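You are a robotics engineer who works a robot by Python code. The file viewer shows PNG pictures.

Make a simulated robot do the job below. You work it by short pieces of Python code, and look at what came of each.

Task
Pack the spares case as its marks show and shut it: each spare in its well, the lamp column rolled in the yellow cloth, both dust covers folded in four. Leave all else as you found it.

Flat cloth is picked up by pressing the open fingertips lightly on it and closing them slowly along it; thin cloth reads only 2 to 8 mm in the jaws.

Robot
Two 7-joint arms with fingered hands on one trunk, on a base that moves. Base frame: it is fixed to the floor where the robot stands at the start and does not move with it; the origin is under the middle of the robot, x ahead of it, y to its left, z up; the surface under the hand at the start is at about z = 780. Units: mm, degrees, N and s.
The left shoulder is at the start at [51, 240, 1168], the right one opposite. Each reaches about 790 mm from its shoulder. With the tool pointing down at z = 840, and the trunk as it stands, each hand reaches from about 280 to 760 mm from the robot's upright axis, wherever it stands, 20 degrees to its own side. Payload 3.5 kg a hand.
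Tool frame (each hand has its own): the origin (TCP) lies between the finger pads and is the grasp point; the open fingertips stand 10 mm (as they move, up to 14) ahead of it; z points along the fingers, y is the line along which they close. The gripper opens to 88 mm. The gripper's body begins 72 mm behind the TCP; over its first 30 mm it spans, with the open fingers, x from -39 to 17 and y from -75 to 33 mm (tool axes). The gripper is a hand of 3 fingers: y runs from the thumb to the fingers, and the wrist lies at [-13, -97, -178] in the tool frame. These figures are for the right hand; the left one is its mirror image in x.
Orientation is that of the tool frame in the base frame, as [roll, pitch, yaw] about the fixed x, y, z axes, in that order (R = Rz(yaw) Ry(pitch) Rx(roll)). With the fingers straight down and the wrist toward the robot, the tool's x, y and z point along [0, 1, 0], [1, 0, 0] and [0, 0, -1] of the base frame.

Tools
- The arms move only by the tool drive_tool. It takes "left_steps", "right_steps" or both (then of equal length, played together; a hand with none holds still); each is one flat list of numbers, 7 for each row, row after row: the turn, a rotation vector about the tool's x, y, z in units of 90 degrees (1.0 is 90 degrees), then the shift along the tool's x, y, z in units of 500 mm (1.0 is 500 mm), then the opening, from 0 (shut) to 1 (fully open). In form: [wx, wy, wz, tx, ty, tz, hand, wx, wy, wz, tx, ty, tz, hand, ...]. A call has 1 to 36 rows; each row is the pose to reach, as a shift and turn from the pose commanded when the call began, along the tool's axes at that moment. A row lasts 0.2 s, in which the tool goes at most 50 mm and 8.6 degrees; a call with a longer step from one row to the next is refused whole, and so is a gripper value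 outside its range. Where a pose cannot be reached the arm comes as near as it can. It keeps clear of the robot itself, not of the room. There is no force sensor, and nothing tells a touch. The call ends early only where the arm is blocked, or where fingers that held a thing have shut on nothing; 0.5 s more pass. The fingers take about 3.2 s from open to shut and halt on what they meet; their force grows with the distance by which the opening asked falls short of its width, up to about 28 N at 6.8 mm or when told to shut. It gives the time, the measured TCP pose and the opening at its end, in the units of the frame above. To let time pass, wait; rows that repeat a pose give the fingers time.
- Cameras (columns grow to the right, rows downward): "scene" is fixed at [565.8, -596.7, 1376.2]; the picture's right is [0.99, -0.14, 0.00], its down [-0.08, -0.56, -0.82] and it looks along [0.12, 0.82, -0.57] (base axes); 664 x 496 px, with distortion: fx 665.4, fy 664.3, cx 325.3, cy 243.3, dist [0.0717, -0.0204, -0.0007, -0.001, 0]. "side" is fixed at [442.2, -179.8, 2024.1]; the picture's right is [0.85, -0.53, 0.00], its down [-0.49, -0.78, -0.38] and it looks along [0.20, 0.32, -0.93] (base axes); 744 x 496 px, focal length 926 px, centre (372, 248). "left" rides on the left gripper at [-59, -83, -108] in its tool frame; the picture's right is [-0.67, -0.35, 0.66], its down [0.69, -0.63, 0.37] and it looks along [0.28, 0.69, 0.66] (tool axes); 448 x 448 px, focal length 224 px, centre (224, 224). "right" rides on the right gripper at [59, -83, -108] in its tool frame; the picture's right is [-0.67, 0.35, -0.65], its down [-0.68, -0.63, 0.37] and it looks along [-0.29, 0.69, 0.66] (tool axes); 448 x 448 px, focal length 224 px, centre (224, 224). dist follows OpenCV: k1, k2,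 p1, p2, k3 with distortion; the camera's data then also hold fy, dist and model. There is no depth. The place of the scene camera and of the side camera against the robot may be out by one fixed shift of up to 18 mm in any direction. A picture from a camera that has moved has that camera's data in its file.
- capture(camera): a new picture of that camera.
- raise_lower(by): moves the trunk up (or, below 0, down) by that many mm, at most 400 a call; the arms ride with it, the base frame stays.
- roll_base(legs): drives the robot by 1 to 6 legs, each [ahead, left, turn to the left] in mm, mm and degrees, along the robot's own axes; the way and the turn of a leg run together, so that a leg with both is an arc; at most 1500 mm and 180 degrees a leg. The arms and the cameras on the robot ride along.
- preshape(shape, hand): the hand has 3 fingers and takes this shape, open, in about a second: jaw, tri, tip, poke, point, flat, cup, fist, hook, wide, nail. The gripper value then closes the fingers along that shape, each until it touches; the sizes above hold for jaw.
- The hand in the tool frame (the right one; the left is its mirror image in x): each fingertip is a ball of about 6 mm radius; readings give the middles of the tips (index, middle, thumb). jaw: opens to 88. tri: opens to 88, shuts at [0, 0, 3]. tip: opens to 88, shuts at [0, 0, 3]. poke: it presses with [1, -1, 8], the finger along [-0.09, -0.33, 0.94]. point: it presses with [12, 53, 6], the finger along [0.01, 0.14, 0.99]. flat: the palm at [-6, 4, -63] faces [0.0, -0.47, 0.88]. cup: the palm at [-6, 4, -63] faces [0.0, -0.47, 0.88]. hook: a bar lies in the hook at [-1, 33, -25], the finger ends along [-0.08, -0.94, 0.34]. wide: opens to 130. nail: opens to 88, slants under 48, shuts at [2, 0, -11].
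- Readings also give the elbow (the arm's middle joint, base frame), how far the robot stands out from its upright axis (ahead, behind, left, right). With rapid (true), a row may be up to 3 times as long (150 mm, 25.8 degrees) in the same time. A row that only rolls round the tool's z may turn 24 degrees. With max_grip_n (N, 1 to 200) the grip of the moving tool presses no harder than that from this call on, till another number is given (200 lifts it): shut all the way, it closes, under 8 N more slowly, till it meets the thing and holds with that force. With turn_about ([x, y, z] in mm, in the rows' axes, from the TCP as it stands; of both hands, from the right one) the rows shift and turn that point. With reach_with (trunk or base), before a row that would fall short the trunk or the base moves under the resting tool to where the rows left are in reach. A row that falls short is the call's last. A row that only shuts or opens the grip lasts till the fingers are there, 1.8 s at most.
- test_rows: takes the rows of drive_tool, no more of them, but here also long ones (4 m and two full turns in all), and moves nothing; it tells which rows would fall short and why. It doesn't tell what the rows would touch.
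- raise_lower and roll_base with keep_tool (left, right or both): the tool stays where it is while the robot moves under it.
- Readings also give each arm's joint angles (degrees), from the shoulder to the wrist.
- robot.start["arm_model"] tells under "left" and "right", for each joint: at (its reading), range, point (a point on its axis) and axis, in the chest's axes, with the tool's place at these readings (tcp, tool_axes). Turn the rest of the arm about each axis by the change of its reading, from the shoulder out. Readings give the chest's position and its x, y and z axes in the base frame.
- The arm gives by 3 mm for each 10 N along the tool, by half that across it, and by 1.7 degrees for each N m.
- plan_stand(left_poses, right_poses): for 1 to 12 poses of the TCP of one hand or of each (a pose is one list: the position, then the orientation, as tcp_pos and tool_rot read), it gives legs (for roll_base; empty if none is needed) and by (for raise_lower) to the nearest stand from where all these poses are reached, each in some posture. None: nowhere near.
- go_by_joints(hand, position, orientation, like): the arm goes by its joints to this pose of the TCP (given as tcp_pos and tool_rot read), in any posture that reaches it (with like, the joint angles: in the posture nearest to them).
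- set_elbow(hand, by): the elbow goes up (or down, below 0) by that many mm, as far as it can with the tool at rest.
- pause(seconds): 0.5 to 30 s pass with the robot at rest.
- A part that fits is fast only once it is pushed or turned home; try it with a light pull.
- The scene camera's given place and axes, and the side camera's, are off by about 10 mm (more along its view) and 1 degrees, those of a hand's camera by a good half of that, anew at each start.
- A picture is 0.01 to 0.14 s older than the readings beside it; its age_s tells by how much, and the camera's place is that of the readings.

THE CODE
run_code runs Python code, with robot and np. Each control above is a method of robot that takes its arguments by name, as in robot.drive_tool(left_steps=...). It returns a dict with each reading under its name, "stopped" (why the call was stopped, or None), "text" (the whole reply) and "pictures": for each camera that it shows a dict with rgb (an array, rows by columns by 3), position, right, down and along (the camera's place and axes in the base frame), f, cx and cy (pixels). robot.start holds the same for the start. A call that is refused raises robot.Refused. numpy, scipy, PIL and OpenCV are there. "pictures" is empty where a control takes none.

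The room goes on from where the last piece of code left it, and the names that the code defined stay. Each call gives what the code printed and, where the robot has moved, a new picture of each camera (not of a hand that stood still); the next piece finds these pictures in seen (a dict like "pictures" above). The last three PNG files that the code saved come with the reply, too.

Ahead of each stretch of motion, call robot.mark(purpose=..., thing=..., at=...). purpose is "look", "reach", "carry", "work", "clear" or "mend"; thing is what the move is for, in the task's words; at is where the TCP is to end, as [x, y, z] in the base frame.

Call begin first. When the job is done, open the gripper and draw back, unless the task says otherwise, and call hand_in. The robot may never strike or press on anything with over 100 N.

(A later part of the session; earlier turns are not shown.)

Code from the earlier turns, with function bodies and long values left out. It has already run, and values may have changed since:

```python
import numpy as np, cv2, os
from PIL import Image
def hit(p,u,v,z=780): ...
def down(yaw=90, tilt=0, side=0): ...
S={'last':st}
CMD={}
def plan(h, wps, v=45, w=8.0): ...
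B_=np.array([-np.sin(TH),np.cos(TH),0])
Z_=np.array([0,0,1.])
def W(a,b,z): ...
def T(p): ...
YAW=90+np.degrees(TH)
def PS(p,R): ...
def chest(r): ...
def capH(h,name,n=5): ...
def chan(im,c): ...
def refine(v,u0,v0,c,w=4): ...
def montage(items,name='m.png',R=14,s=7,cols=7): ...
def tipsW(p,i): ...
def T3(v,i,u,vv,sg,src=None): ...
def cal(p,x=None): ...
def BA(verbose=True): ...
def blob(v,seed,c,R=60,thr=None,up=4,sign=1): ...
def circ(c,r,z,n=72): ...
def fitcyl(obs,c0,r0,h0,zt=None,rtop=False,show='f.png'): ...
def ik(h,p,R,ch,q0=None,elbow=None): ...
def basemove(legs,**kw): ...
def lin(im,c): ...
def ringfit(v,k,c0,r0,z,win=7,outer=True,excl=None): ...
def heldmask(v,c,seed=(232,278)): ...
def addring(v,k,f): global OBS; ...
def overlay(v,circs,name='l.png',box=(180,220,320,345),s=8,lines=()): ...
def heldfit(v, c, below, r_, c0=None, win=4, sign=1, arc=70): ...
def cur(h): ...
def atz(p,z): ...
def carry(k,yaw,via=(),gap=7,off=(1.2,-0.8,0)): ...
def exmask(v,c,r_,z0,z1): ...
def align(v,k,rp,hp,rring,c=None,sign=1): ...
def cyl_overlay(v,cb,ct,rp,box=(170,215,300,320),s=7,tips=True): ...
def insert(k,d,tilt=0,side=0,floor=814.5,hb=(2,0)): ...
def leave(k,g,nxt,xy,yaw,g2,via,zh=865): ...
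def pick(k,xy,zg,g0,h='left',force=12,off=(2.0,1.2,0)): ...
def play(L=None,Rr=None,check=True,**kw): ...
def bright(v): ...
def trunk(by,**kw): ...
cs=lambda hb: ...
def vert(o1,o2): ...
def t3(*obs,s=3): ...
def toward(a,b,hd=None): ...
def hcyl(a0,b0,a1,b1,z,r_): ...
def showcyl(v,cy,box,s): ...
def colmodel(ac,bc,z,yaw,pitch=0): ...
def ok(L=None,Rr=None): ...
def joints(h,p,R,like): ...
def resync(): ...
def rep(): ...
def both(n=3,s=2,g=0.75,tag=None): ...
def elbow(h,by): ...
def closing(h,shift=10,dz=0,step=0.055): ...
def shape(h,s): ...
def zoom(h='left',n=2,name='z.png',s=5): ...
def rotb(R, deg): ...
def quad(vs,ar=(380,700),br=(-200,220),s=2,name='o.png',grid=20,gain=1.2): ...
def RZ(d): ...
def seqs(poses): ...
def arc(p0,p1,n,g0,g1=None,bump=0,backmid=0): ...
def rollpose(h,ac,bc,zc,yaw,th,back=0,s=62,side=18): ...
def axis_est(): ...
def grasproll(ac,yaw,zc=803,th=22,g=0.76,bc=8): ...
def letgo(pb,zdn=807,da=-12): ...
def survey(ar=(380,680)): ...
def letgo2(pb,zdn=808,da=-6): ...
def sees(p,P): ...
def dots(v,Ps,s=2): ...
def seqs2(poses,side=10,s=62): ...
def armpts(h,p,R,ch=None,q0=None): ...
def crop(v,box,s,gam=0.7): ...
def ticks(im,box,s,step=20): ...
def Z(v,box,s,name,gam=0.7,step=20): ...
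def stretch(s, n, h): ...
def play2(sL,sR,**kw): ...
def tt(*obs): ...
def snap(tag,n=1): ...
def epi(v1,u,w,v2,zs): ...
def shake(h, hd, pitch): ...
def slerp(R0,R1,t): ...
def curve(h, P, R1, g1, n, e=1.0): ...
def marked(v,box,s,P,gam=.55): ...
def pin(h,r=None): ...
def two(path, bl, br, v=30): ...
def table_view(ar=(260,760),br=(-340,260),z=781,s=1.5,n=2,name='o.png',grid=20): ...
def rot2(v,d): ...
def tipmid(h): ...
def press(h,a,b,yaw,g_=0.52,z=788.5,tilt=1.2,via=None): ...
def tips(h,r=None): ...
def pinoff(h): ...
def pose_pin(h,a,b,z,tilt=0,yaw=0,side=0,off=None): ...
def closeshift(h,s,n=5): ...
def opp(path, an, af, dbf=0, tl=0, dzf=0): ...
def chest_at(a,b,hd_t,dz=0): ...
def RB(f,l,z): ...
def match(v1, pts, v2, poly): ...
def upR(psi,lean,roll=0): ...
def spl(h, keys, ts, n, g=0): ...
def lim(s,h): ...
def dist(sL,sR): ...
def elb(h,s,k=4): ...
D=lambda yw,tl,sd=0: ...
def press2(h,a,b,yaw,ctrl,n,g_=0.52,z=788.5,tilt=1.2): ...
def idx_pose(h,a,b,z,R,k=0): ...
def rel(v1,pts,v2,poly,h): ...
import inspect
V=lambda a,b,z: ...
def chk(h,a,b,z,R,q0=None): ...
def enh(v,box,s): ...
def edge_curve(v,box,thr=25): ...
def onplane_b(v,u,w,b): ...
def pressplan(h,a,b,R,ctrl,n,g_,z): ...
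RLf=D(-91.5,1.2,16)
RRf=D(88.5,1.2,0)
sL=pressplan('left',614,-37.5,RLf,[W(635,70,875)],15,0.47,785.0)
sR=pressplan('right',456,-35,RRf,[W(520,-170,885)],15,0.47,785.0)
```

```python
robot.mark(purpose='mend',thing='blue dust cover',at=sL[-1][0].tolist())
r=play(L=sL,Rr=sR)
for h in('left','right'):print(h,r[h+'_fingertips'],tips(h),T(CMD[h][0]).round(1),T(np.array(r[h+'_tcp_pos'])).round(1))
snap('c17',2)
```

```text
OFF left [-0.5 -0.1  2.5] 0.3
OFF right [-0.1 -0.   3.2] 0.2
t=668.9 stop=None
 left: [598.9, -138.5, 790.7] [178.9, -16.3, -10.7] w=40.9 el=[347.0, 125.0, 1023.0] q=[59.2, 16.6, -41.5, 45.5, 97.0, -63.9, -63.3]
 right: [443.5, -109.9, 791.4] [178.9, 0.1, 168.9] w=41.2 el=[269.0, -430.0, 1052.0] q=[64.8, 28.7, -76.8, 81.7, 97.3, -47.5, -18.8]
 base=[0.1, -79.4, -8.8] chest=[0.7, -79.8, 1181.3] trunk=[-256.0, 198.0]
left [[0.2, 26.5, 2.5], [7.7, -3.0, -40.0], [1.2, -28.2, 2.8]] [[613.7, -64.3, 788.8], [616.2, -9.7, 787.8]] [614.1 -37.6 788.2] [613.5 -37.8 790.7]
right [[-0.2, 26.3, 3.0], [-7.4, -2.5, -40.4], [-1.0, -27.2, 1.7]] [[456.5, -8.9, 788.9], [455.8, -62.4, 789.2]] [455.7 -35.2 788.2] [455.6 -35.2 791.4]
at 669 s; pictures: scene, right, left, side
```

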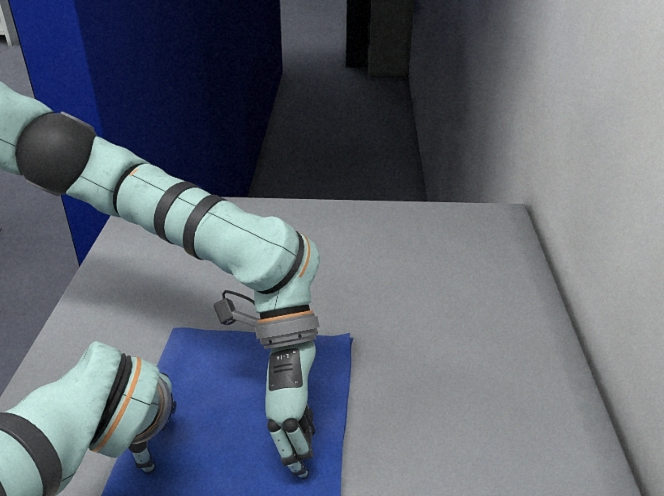

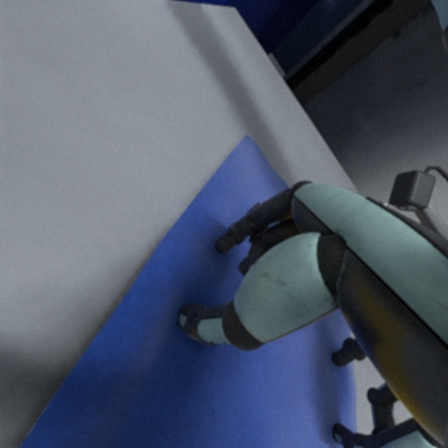

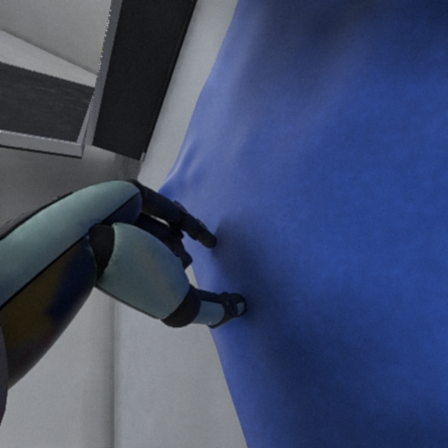

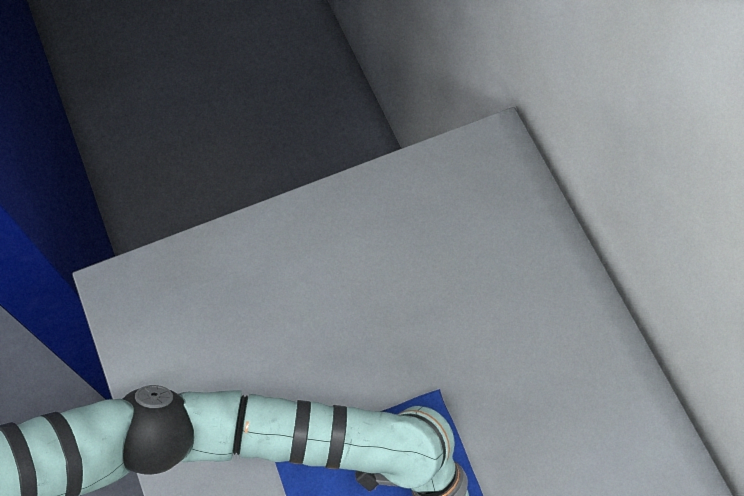

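```python
out=[]
for h in('left','right'):
    p,R,g=CMD[h];y=R[:,1].copy();y[2]=0
    out.append([(p+y*3.0*i/5,R,g+(0.22-g)*i/5) for i in range(1,6)])
robot.mark(purpose='mend',thing='blue dust cover',at=out[0][-1][0].tolist())
r=play(L=out[0],Rr=out[1],max_grip_n=15)
for h in('left','right'):print(h,r[h+'_fingertips'],tips(h))
snap('c18',2)
a=ticks(crop('rc18',(100,170,300,400),4,0.55),(100,170,300,400),4,20);b=ticks(crop('lc18',(150,170,350,400),4,0.55),(150,170,350,400),4,20)
Image.fromarray(np.hstack([b,a])).save('a.png')
```

```text
t=673.3 stop=None
 left: [599.3, -140.8, 789.4] [178.6, -16.2, -10.7] w=13.4 el=[347.0, 124.0, 1022.0] q=[59.3, 16.4, -41.4, 45.4, 97.0, -63.8, -63.4]
 right: [443.8, -107.2, 788.9] [178.8, 0.0, 168.9] w=15.7 el=[269.0, -428.0, 1050.0] q=[64.7, 28.3, -76.8, 81.5, 96.9, -47.2, -18.7]
 base=[0.1, -79.4, -8.8] chest=[2.3, -80.0, 1181.0] trunk=[-256.0, 198.0]
left [[-1.0, 7.0, 1.3], [7.5, -2.4, -45.4], [0.0, -7.0, -0.4]] [[613.5, -47.0, 788.0], [614.4, -32.9, 789.6]]
right [[1.5, 7.3, 0.6], [-7.3, -3.2, -46.1], [1.2, -4.3, 0.0]] [[454.1, -25.1, 788.5], [454.1, -36.7, 788.8]]
at 674 s; pictures: scene, right, left, side, a.png
```

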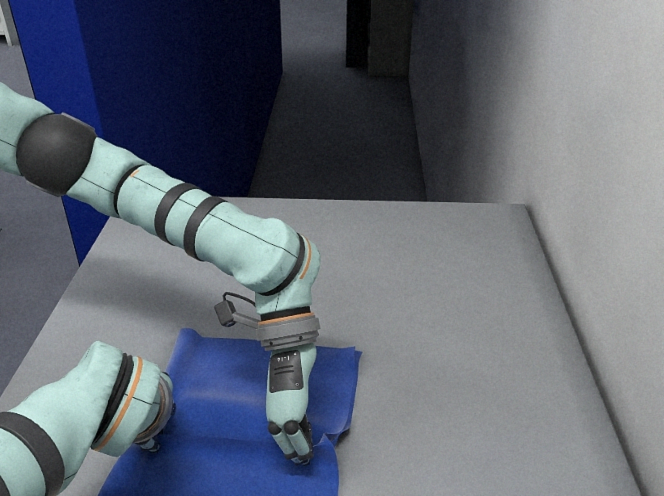

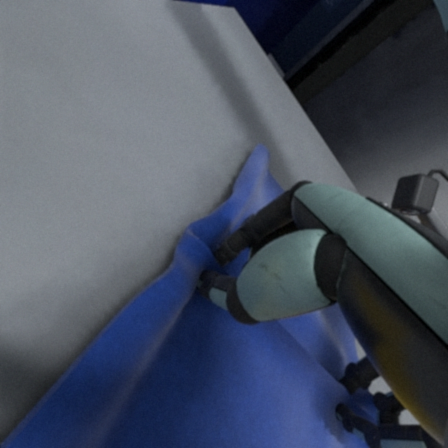

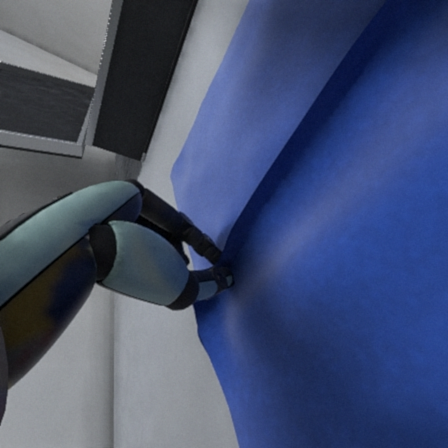

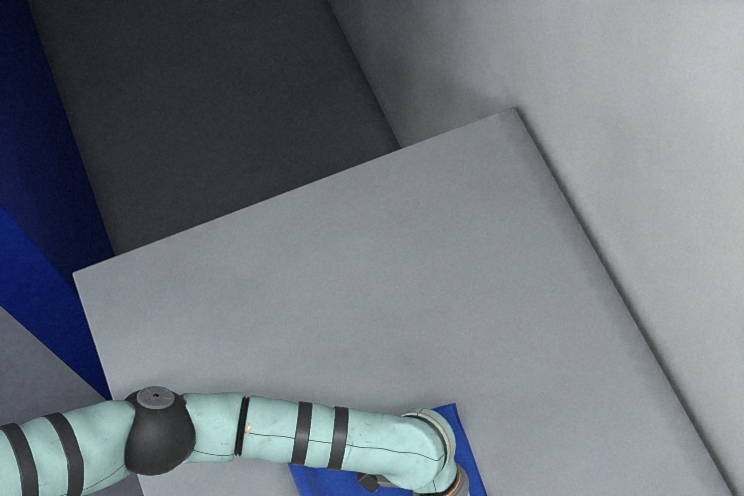

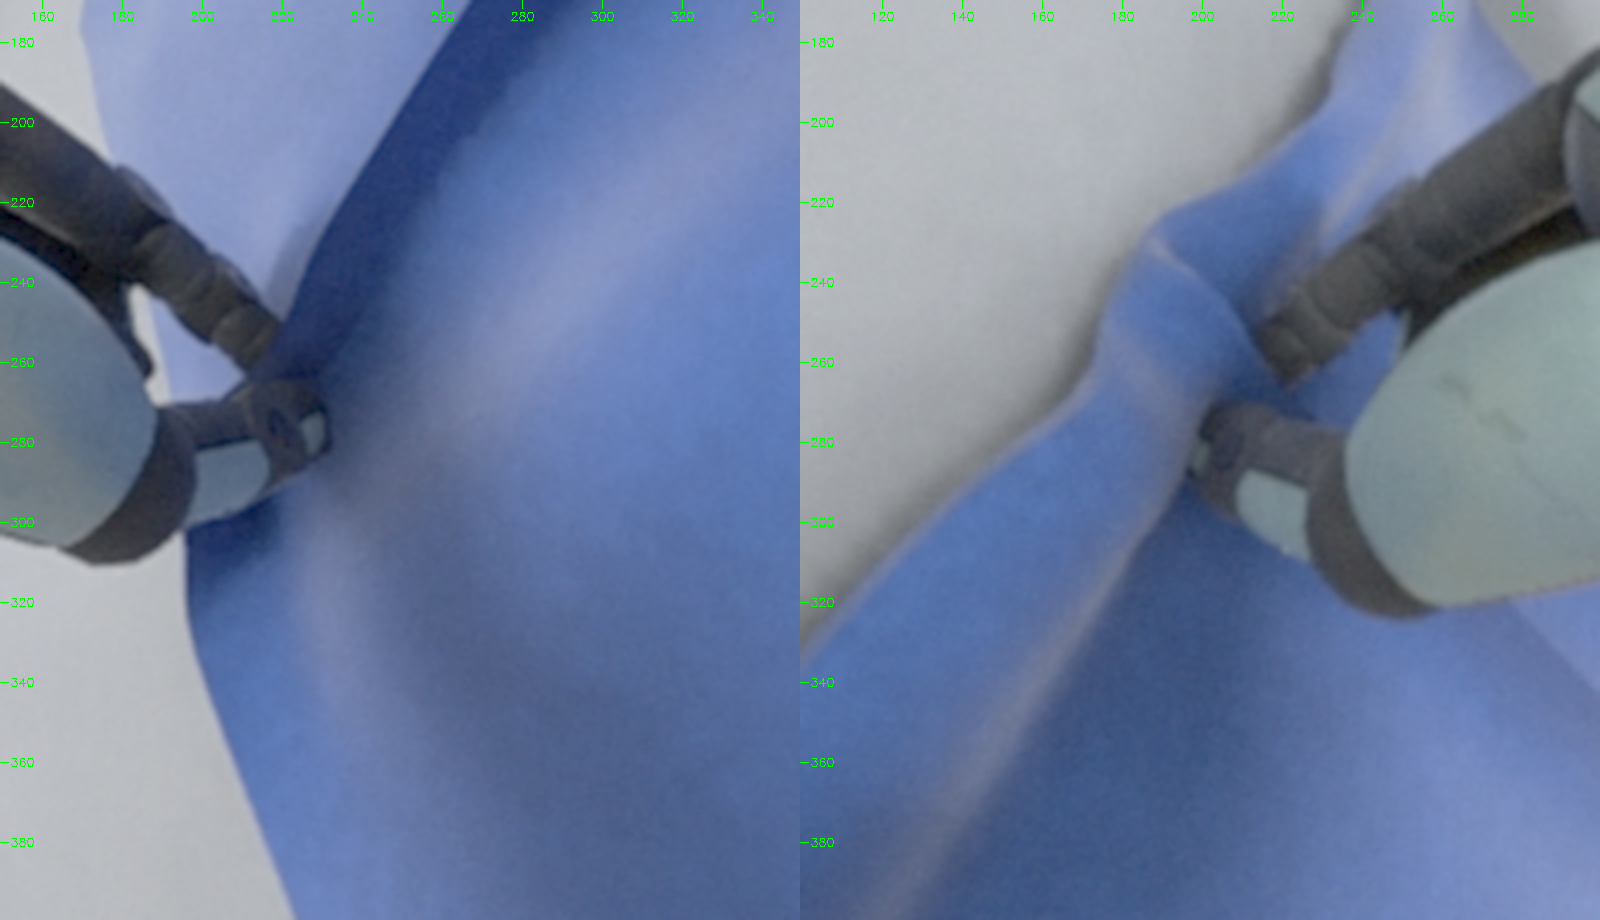

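```python
Z('scc18',(150,310,390,496),5,'a.png',0.6,10)
Z('lc18',(140,0,448,448),3,'b.png',0.6,20)
Z('rc18',(300,330,448,448),7,'c.png',0.5,10)
```

```text
at 674 s; pictures: a.png, b.png, c.png
```

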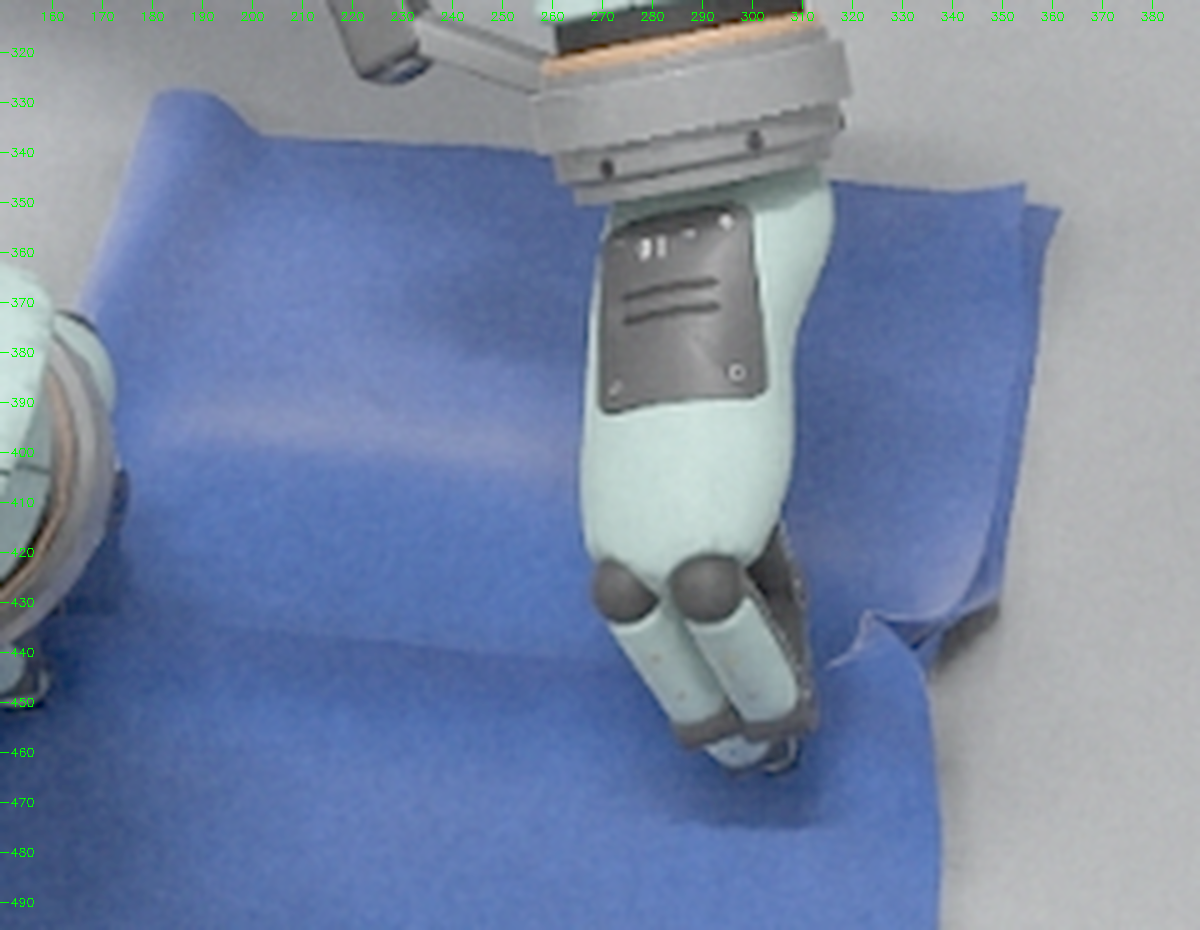

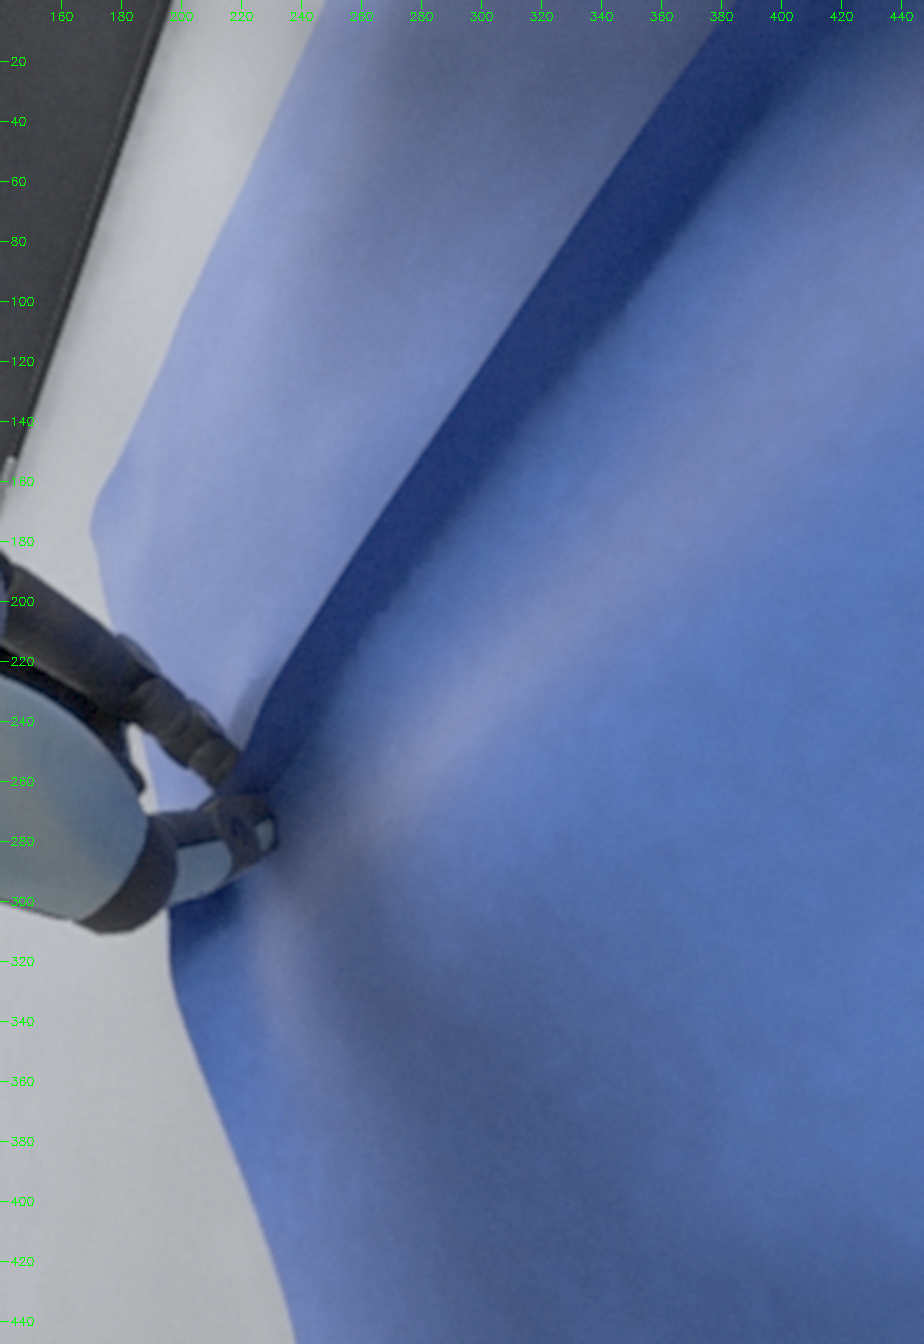

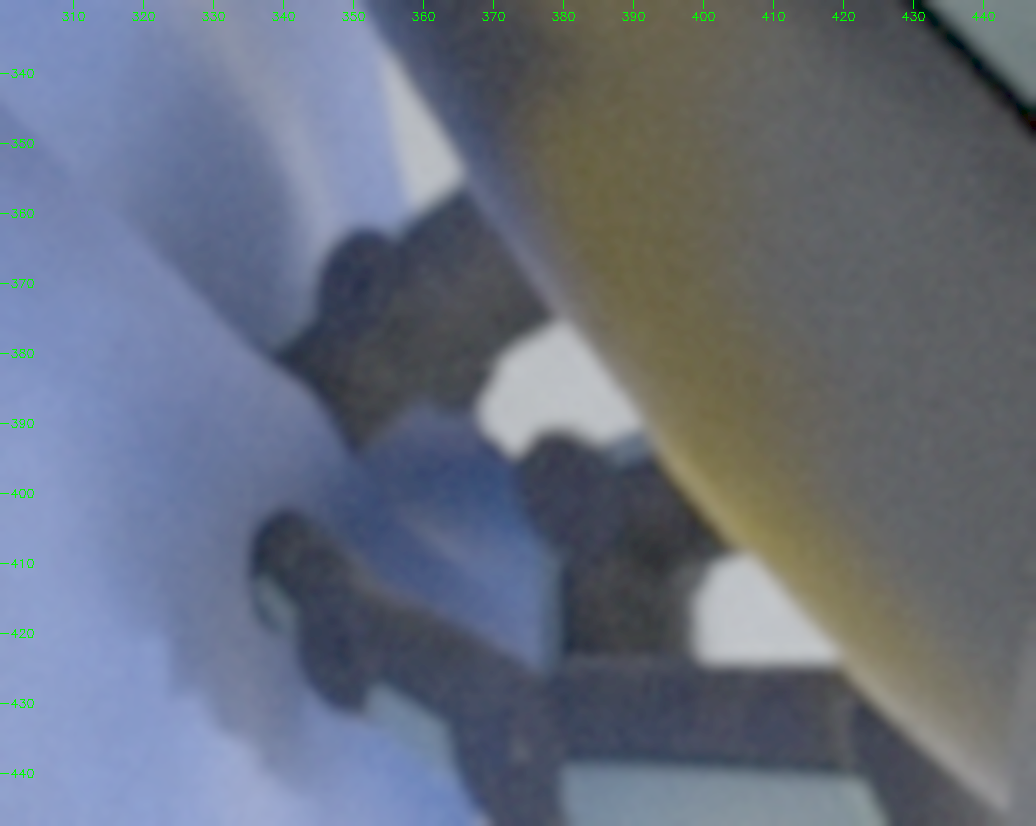

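```python
out=[[(CMD[h][0],CMD[h][1],0.0)] for h in('left','right')]
r=play(L=out[0],Rr=out[1],max_grip_n=15)
for h in('left','right'):print(h,r[h+'_fingertips'],tips(h))
out=[]
for h,db in(('left',1.5),('right',-3.0)):
    p,R,g=CMD[h];out.append(plan(h,[(p+Z_*12,R,0,6),(p+Z_*35+B_*db,R,0,12),(p+Z_*85+B_*db,R,0,18)]))
robot.mark(purpose='mend',thing='blue dust cover',at=out[0][-1][0].tolist())
r=play(L=out[0],Rr=out[1])
for h in('left','right'):print(h,r[h+'_fingertips'],tips(h))
snap('c19',2)
Z('scc19',(110,300,390,496),5,'a.png',0.6,10)
```

```text
t=675.0 stop=None
 left: [599.1, -141.2, 790.1] [178.6, -16.2, -10.7] w=7.3 el=[347.0, 124.0, 1022.0] q=[59.3, 16.4, -41.4, 45.4, 97.1, -63.8, -63.4]
 right: [444.0, -107.2, 790.1] [178.7, 0.0, 168.8] w=8.1 el=[269.0, -428.0, 1051.0] q=[64.7, 28.3, -76.8, 81.6, 97.0, -47.2, -18.7]
 base=[0.2, -79.4, -8.8] chest=[2.0, -80.1, 1181.1] trunk=[-256.0, 198.0]
left [[-2.3, 5.2, 2.5], [6.5, -3.2, -47.7], [0.0, -6.3, 1.0]] [[612.5, -45.6, 787.2], [614.6, -34.1, 789.0]]
right [[4.3, 7.4, 2.1], [-6.6, -3.1, -47.0], [1.9, -3.5, 0.3]] [[451.5, -24.9, 788.2], [453.6, -35.9, 789.7]]
t=677.0 stop=None
 left: [599.0, -139.1, 872.6] [178.8, -16.1, -10.7] w=6.7 el=[362.0, 156.0, 1046.0] q=[62.0, 23.9, -41.8, 61.3, 98.2, -72.0, -46.5]
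 right: [444.4, -110.4, 873.0] [178.7, 0.0, 168.8] w=7.6 el=[281.0, -450.0, 1100.0] q=[72.3, 34.8, -74.7, 92.4, 100.6, -53.0, -8.1]
 base=[0.1, -79.4, -8.8] chest=[3.6, -80.0, 1181.0] trunk=[-256.0, 198.0]
left [[-3.4, 5.4, 1.7], [6.4, -1.5, -48.8], [-1.0, -4.8, 0.9]] [[610.8, -43.7, 870.1], [613.2, -33.5, 871.4]]
right [[1.3, 7.6, 2.8], [-7.4, -1.7, -48.8], [0.1, -4.5, 0.7]] [[455.5, -27.8, 870.4], [456.3, -40.0, 872.2]]
at 677 s; pictures: scene, right, left, side, a.png
```

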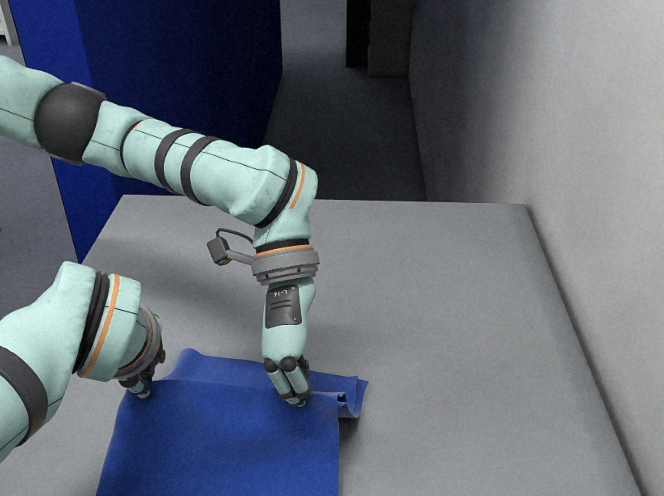

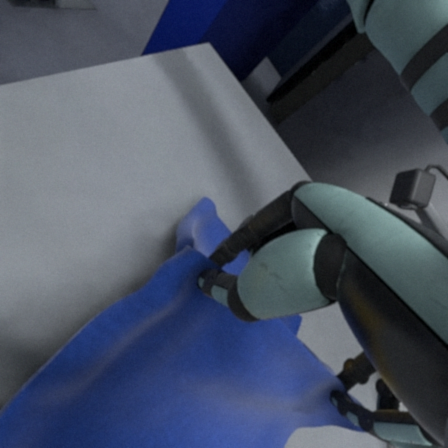

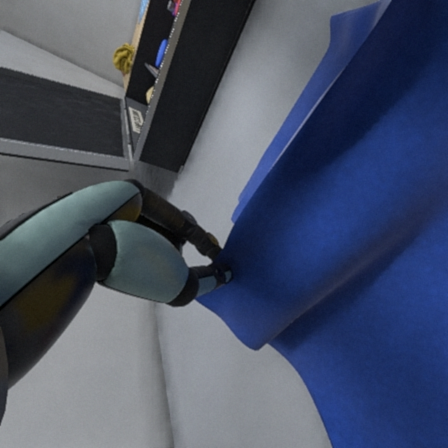

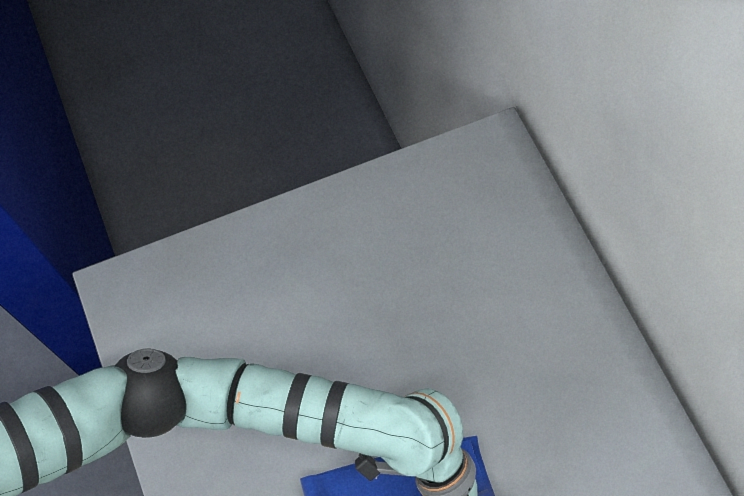

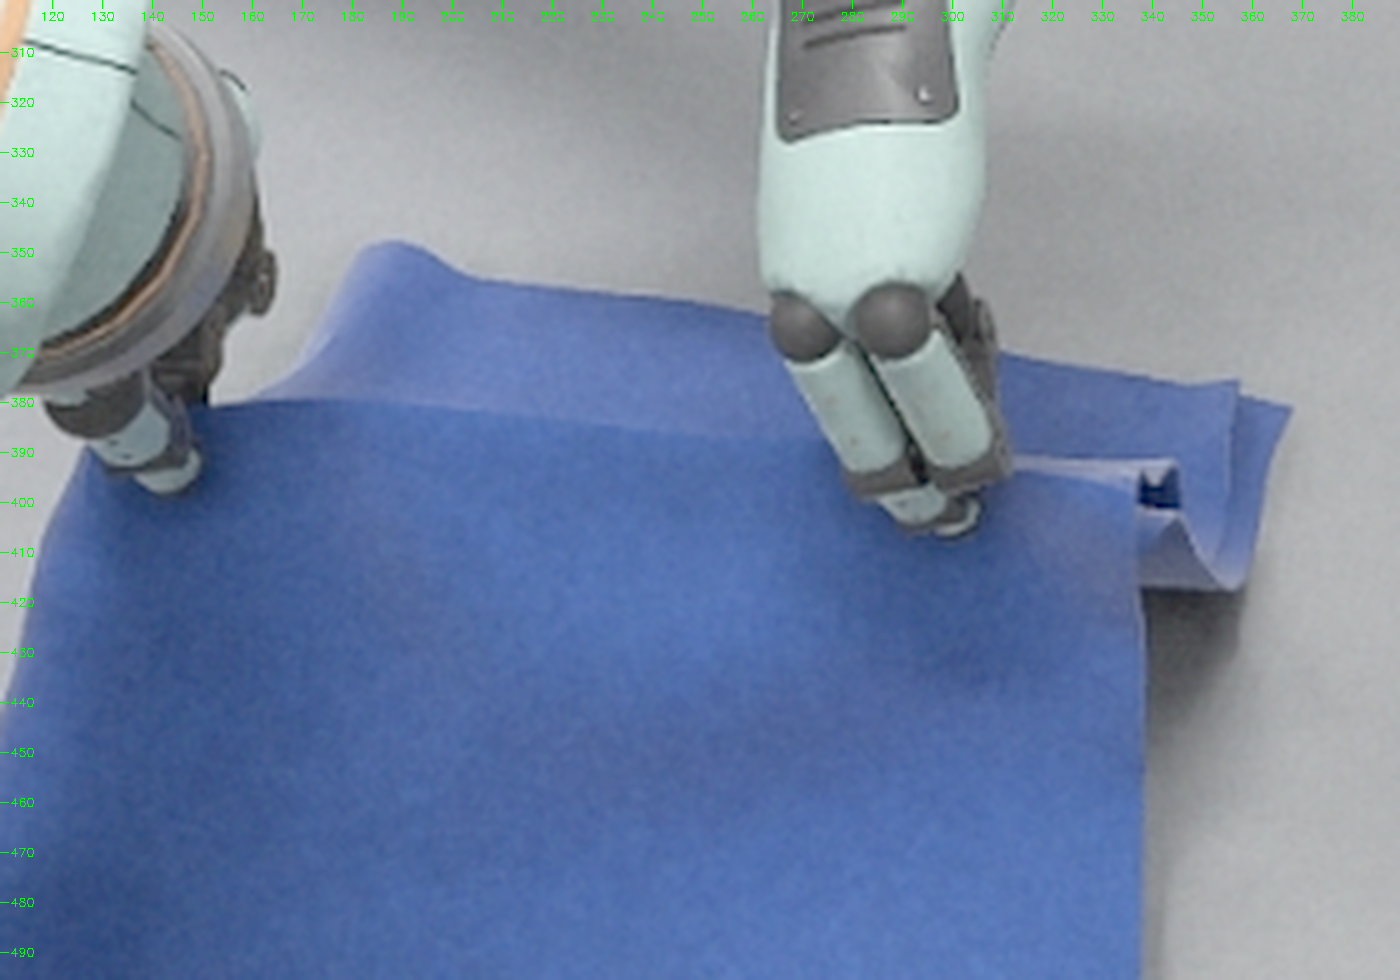

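```python
def opp2(keys,ts,n,sp=157.0,sdl=16,dzf=0,dbf=-3):
    # keys: (a_near,b,z,lean); left holds the far pinch, right the near one
    sL=spl('left',[(a+sp,b+dbf,z+dzf,D(-91.5,1.2-ln,sdl)) for a,b,z,ln in keys],ts,n)
    sR=spl('right',[(a,b,z,D(88.5,1.2+ln,0)) for a,b,z,ln in keys],ts,n)
    return sL,sR
print(T(pin('left')),T(pin('right')))
sL,sR=opp2([(455,-34,930,0),(450,-34,985,0),(430,-34,1030,0)],[3,6,9],9,sp=156.5,dbf=-4)
print(lim(sL,'left'),lim(sR,'right'),dist(sL,sR))
robot.mark(purpose='mend',thing='blue dust cover',at=sL[-1][0].tolist())
r=play(L=sL,Rr=sR);snap('c20',2)
Z('scc20',(40,220,390,496),4,'a.png',0.6,10)
```

```text
[611.98 -38.62 870.75] [455.87 -33.93 871.29]
(np.float64(19.6), np.float64(0.0)) (np.float64(19.6), np.float64(0.0)) [157, 157, 157, 157, 157, 157, 157, 157, 157]
t=679.4 stop=None
 left: [573.5, -133.4, 1031.1] [178.8, -16.1, -10.7] w=6.7 el=[387.0, 192.0, 1121.0] q=[73.4, 35.6, -42.3, 79.6, 109.6, -84.4, -23.3]
 right: [418.8, -106.1, 1031.3] [178.7, 0.0, 168.8] w=7.6 el=[288.0, -468.0, 1204.0] q=[89.4, 44.0, -70.2, 105.8, 114.6, -62.0, 7.1]
 base=[0.1, -79.4, -8.8] chest=[3.5, -79.9, 1180.3] trunk=[-256.0, 198.0]
at 680 s; pictures: scene, right, left, side, a.png
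```

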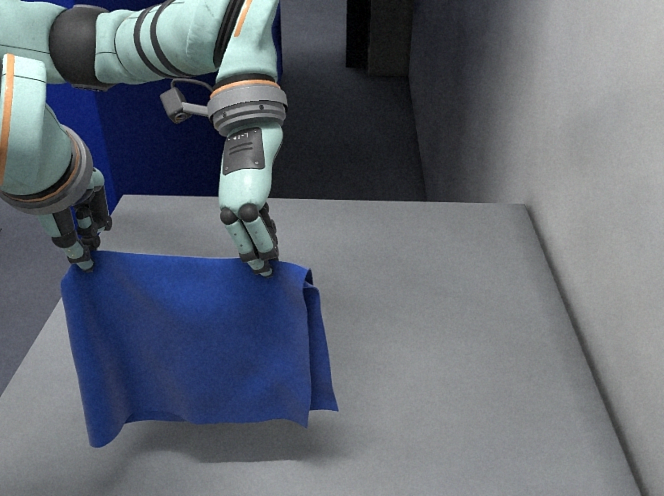

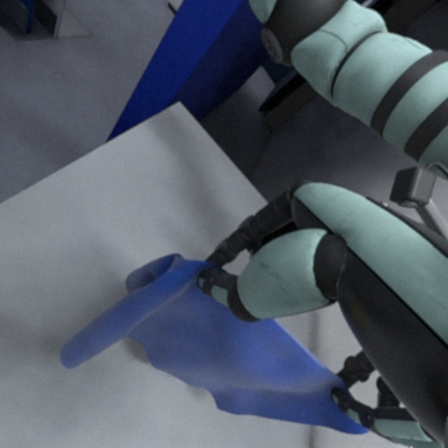

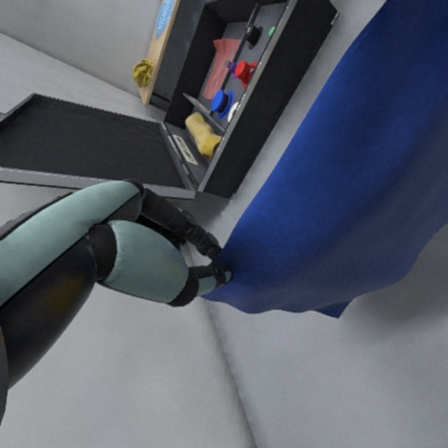

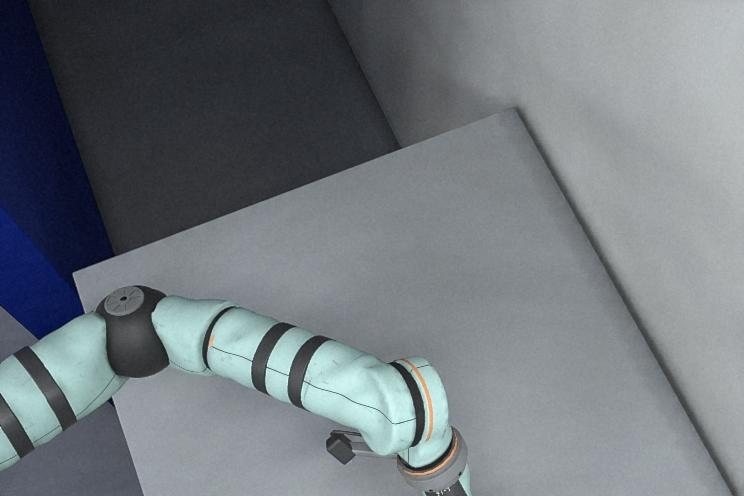

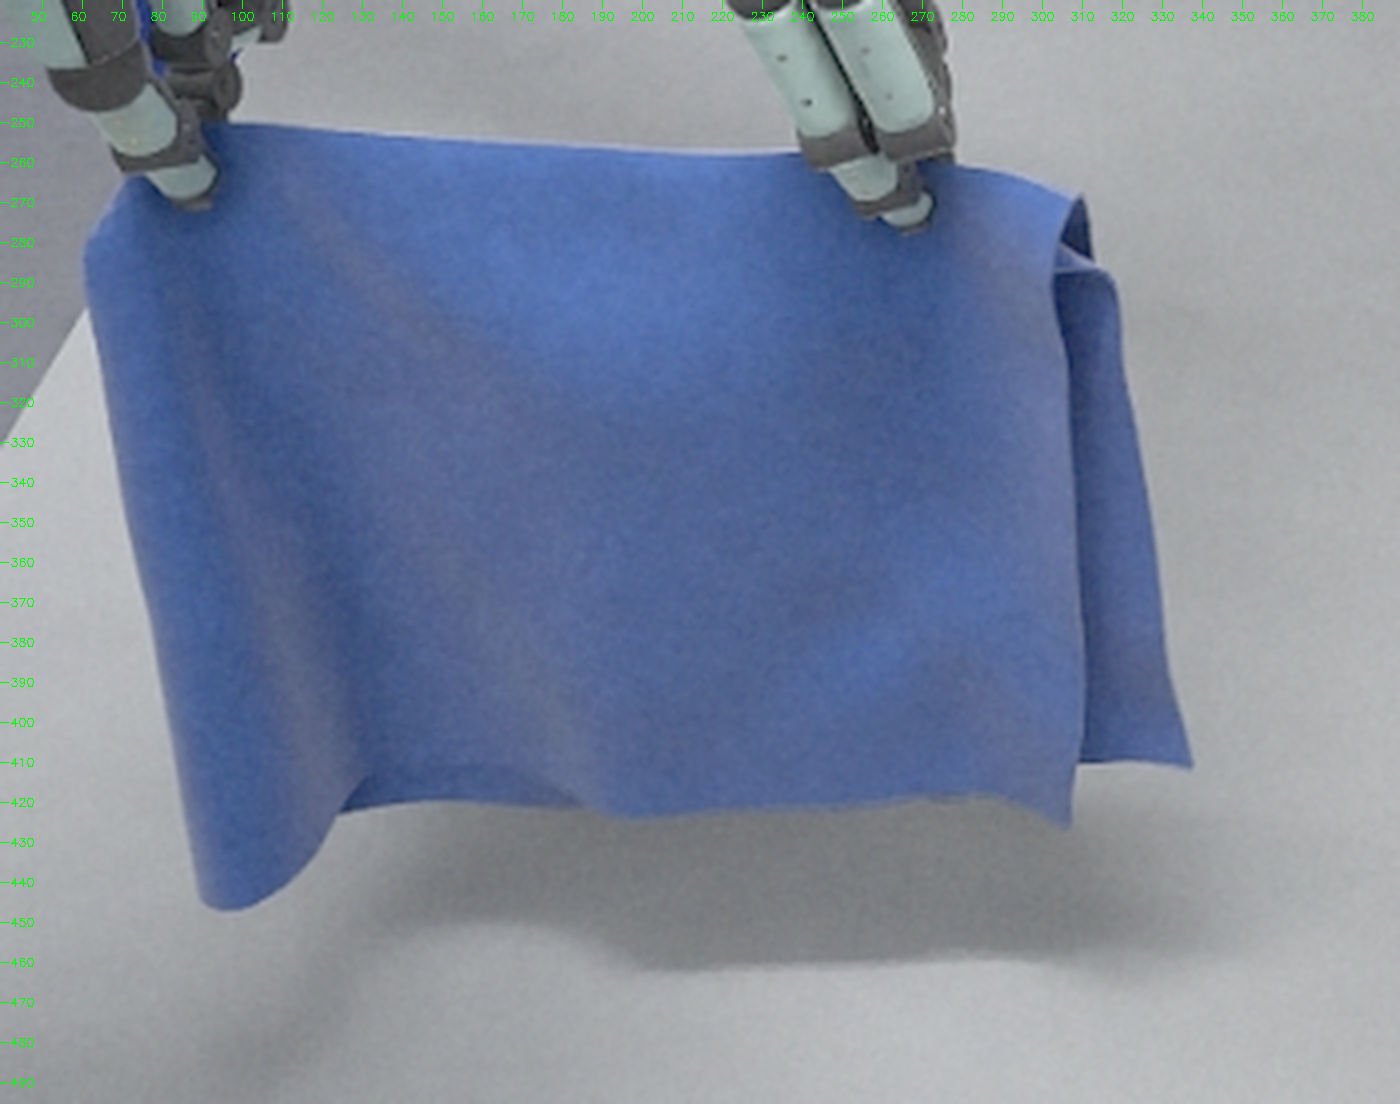

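```python
Z('rc20',(40,230,400,448),4,'a.png',0.55,10)
Z('lc20',(180,200,448,350),5,'b.png',0.5,10)
tt(('scc20',338,412),('lc20',338,318))
tt(('scc20',307,427),('rc20',218,408))
tt(('scc20',94,446),('rc20',65,362))
```

```text
[647.6 -24.9 830.1] [[-2.1, 1.2], [-1.0, 1.8]]
[621.  -63.3 854.2] [[0.6, -1.1], [-0.8, 0.5]]
[423.8 -94.4 856. ] [[1.9, -1.3], [-2.5, 0.7]]
at 680 s; pictures: a.png, b.png
```

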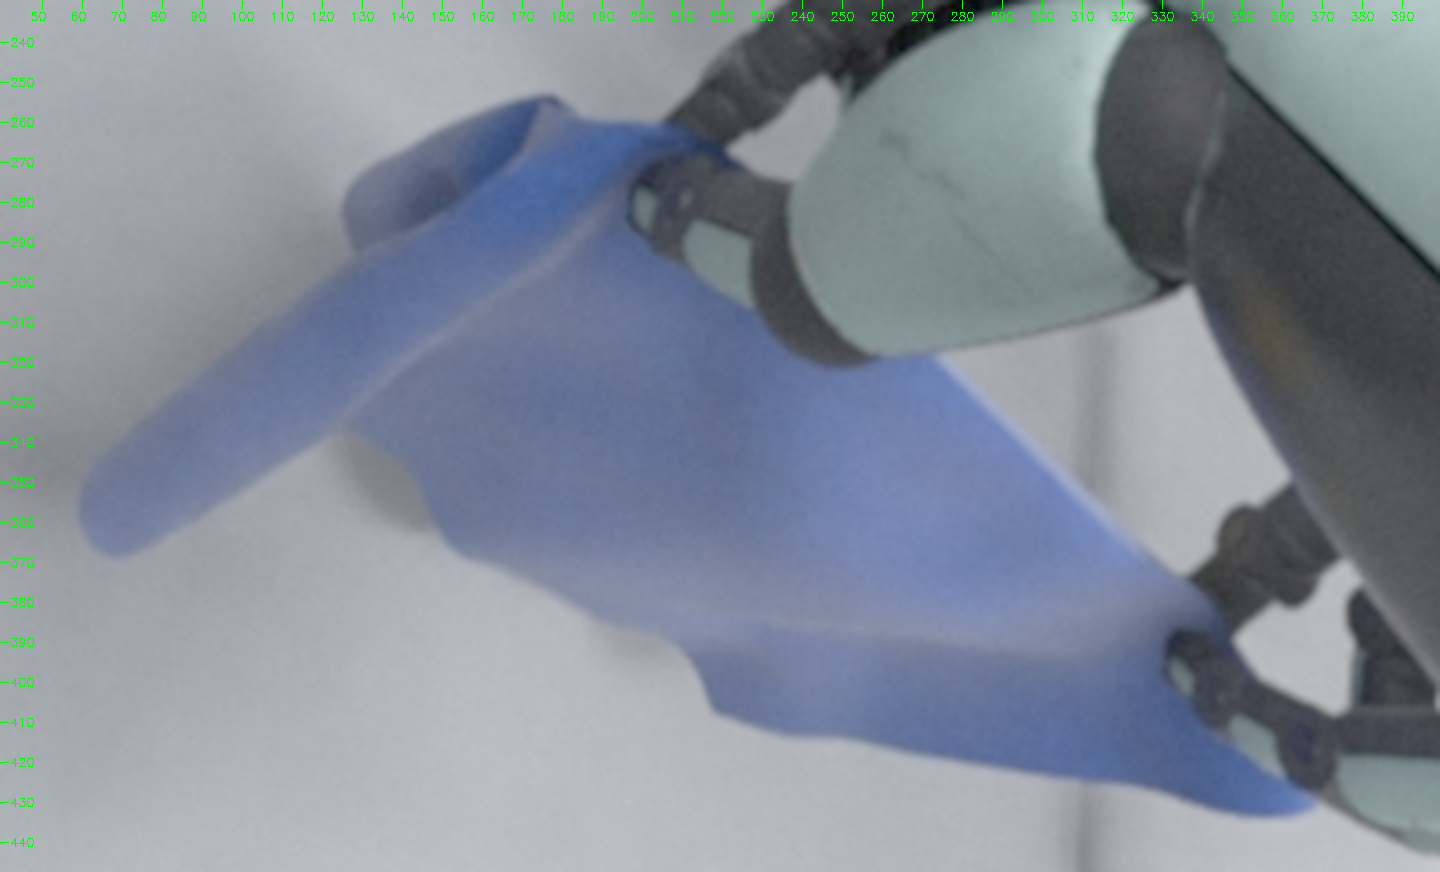

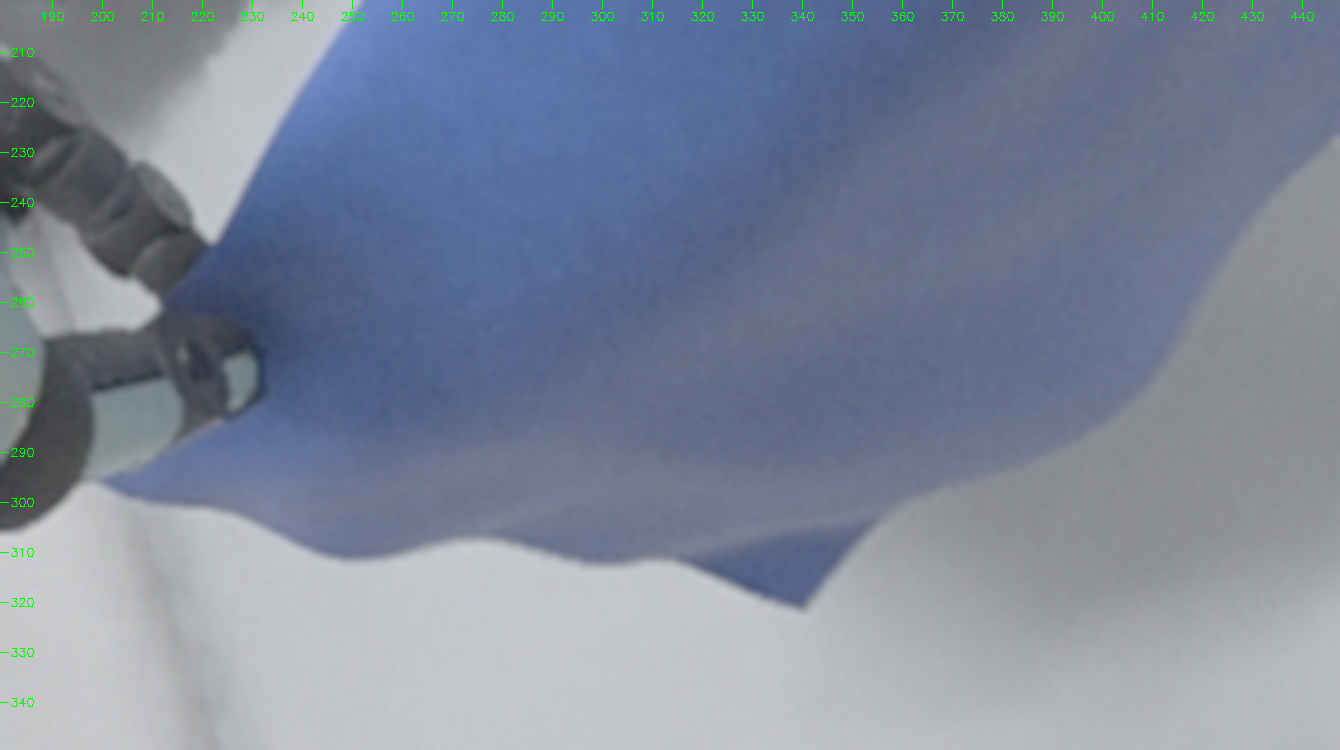

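```python
sL,sR=opp2([(408,-34,1075,0),(385,-34,1120,0)],[3,6],6,sp=156.5,dbf=-4)
print(lim(sL,'left'),lim(sR,'right'),ok(L=sL,Rr=sR));elb('left',sL,6);elb('right',sR,6)
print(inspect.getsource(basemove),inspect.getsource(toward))
print(toward(-5,-790))
```

```text
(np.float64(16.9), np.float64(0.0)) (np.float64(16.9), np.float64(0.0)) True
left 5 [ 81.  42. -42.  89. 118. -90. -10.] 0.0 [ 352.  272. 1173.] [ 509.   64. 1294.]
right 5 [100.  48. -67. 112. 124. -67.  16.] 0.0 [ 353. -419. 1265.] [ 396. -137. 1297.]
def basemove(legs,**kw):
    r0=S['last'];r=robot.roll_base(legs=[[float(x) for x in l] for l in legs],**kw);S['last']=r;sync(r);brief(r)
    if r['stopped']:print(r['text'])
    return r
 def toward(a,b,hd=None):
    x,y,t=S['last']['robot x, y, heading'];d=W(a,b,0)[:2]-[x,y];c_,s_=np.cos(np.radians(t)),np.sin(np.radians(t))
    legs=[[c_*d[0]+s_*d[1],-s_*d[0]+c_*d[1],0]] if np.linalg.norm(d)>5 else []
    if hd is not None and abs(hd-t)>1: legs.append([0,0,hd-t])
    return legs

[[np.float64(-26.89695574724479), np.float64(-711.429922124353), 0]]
at 684 s; pictures: scene, side
```

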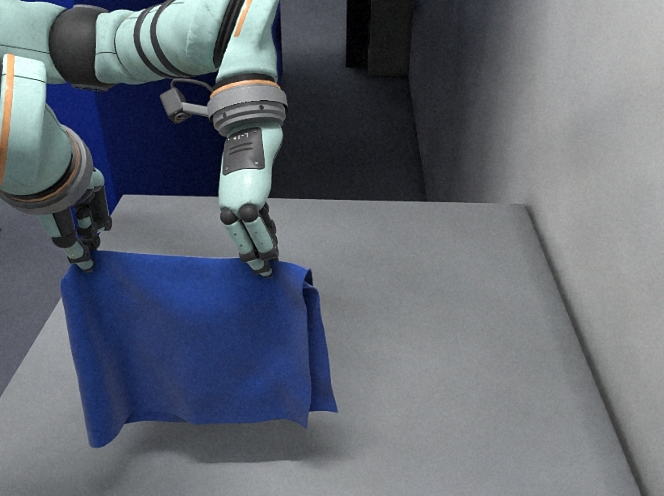

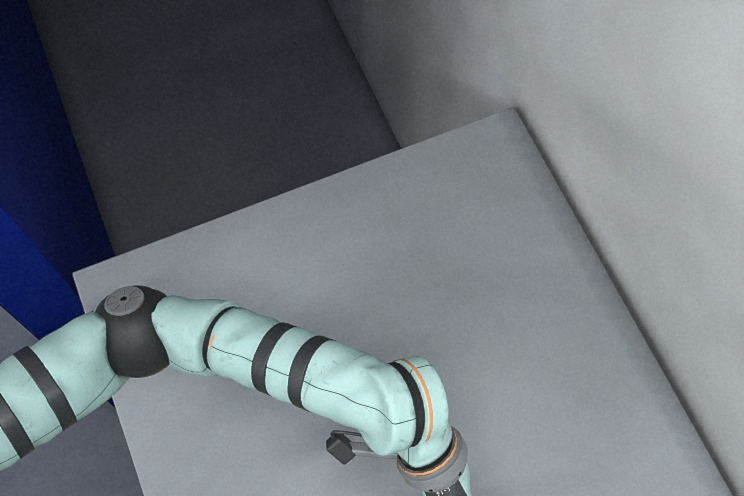

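```python
robot.mark(purpose='carry',thing='blue dust cover',at=W(367,-746,1120).tolist())
r=play(L=sL,Rr=sR)
r=basemove(toward(-5,-790))
print(T(pin('left')),T(pin('right')),r['left_grip_width'],r['right_grip_width'])
k=both(3)
```

```text
t=685.5 stop=None
 left: [529.5, -125.9, 1121.1] [178.8, -16.1, -10.7] w=6.7 el=[390.0, 212.0, 1174.1] q=[81.1, 42.6, -41.9, 90.2, 118.3, -90.2, -9.5]
 right: [374.5, -99.3, 1121.6] [178.6, 0.0, 168.8] w=7.6 el=[276.0, -472.0, 1266.0] q=[100.2, 48.7, -66.2, 112.7, 124.2, -66.7, 17.1]
 base=[0.1, -79.4, -8.8] chest=[3.3, -79.9, 1180.3] trunk=[-256.0, 198.0]
t=689.9 stop=None
 left: [404.4, -807.4, 1121.4] [178.7, -16.1, -9.3] w=6.7 el=[257.0, -472.0, 1174.0] q=[81.2, 42.7, -41.9, 90.3, 118.4, -90.2, -9.4]
 right: [249.1, -784.4, 1121.7] [178.6, -0.1, 170.3] w=7.6 el=[161.0, -1159.0, 1266.0] q=[100.2, 48.7, -66.2, 112.6, 124.2, -66.7, 17.1]
 base=[-129.9, -770.9, -7.6] chest=[-122.4, -775.1, 1180.3] trunk=[-256.0, 198.0]
[ 530.36 -729.92 1119.55] [ 374.45 -730.93 1119.99] 6.7 7.6
views 163
at 690 s; pictures: scene, right, left, side, lr.png
```

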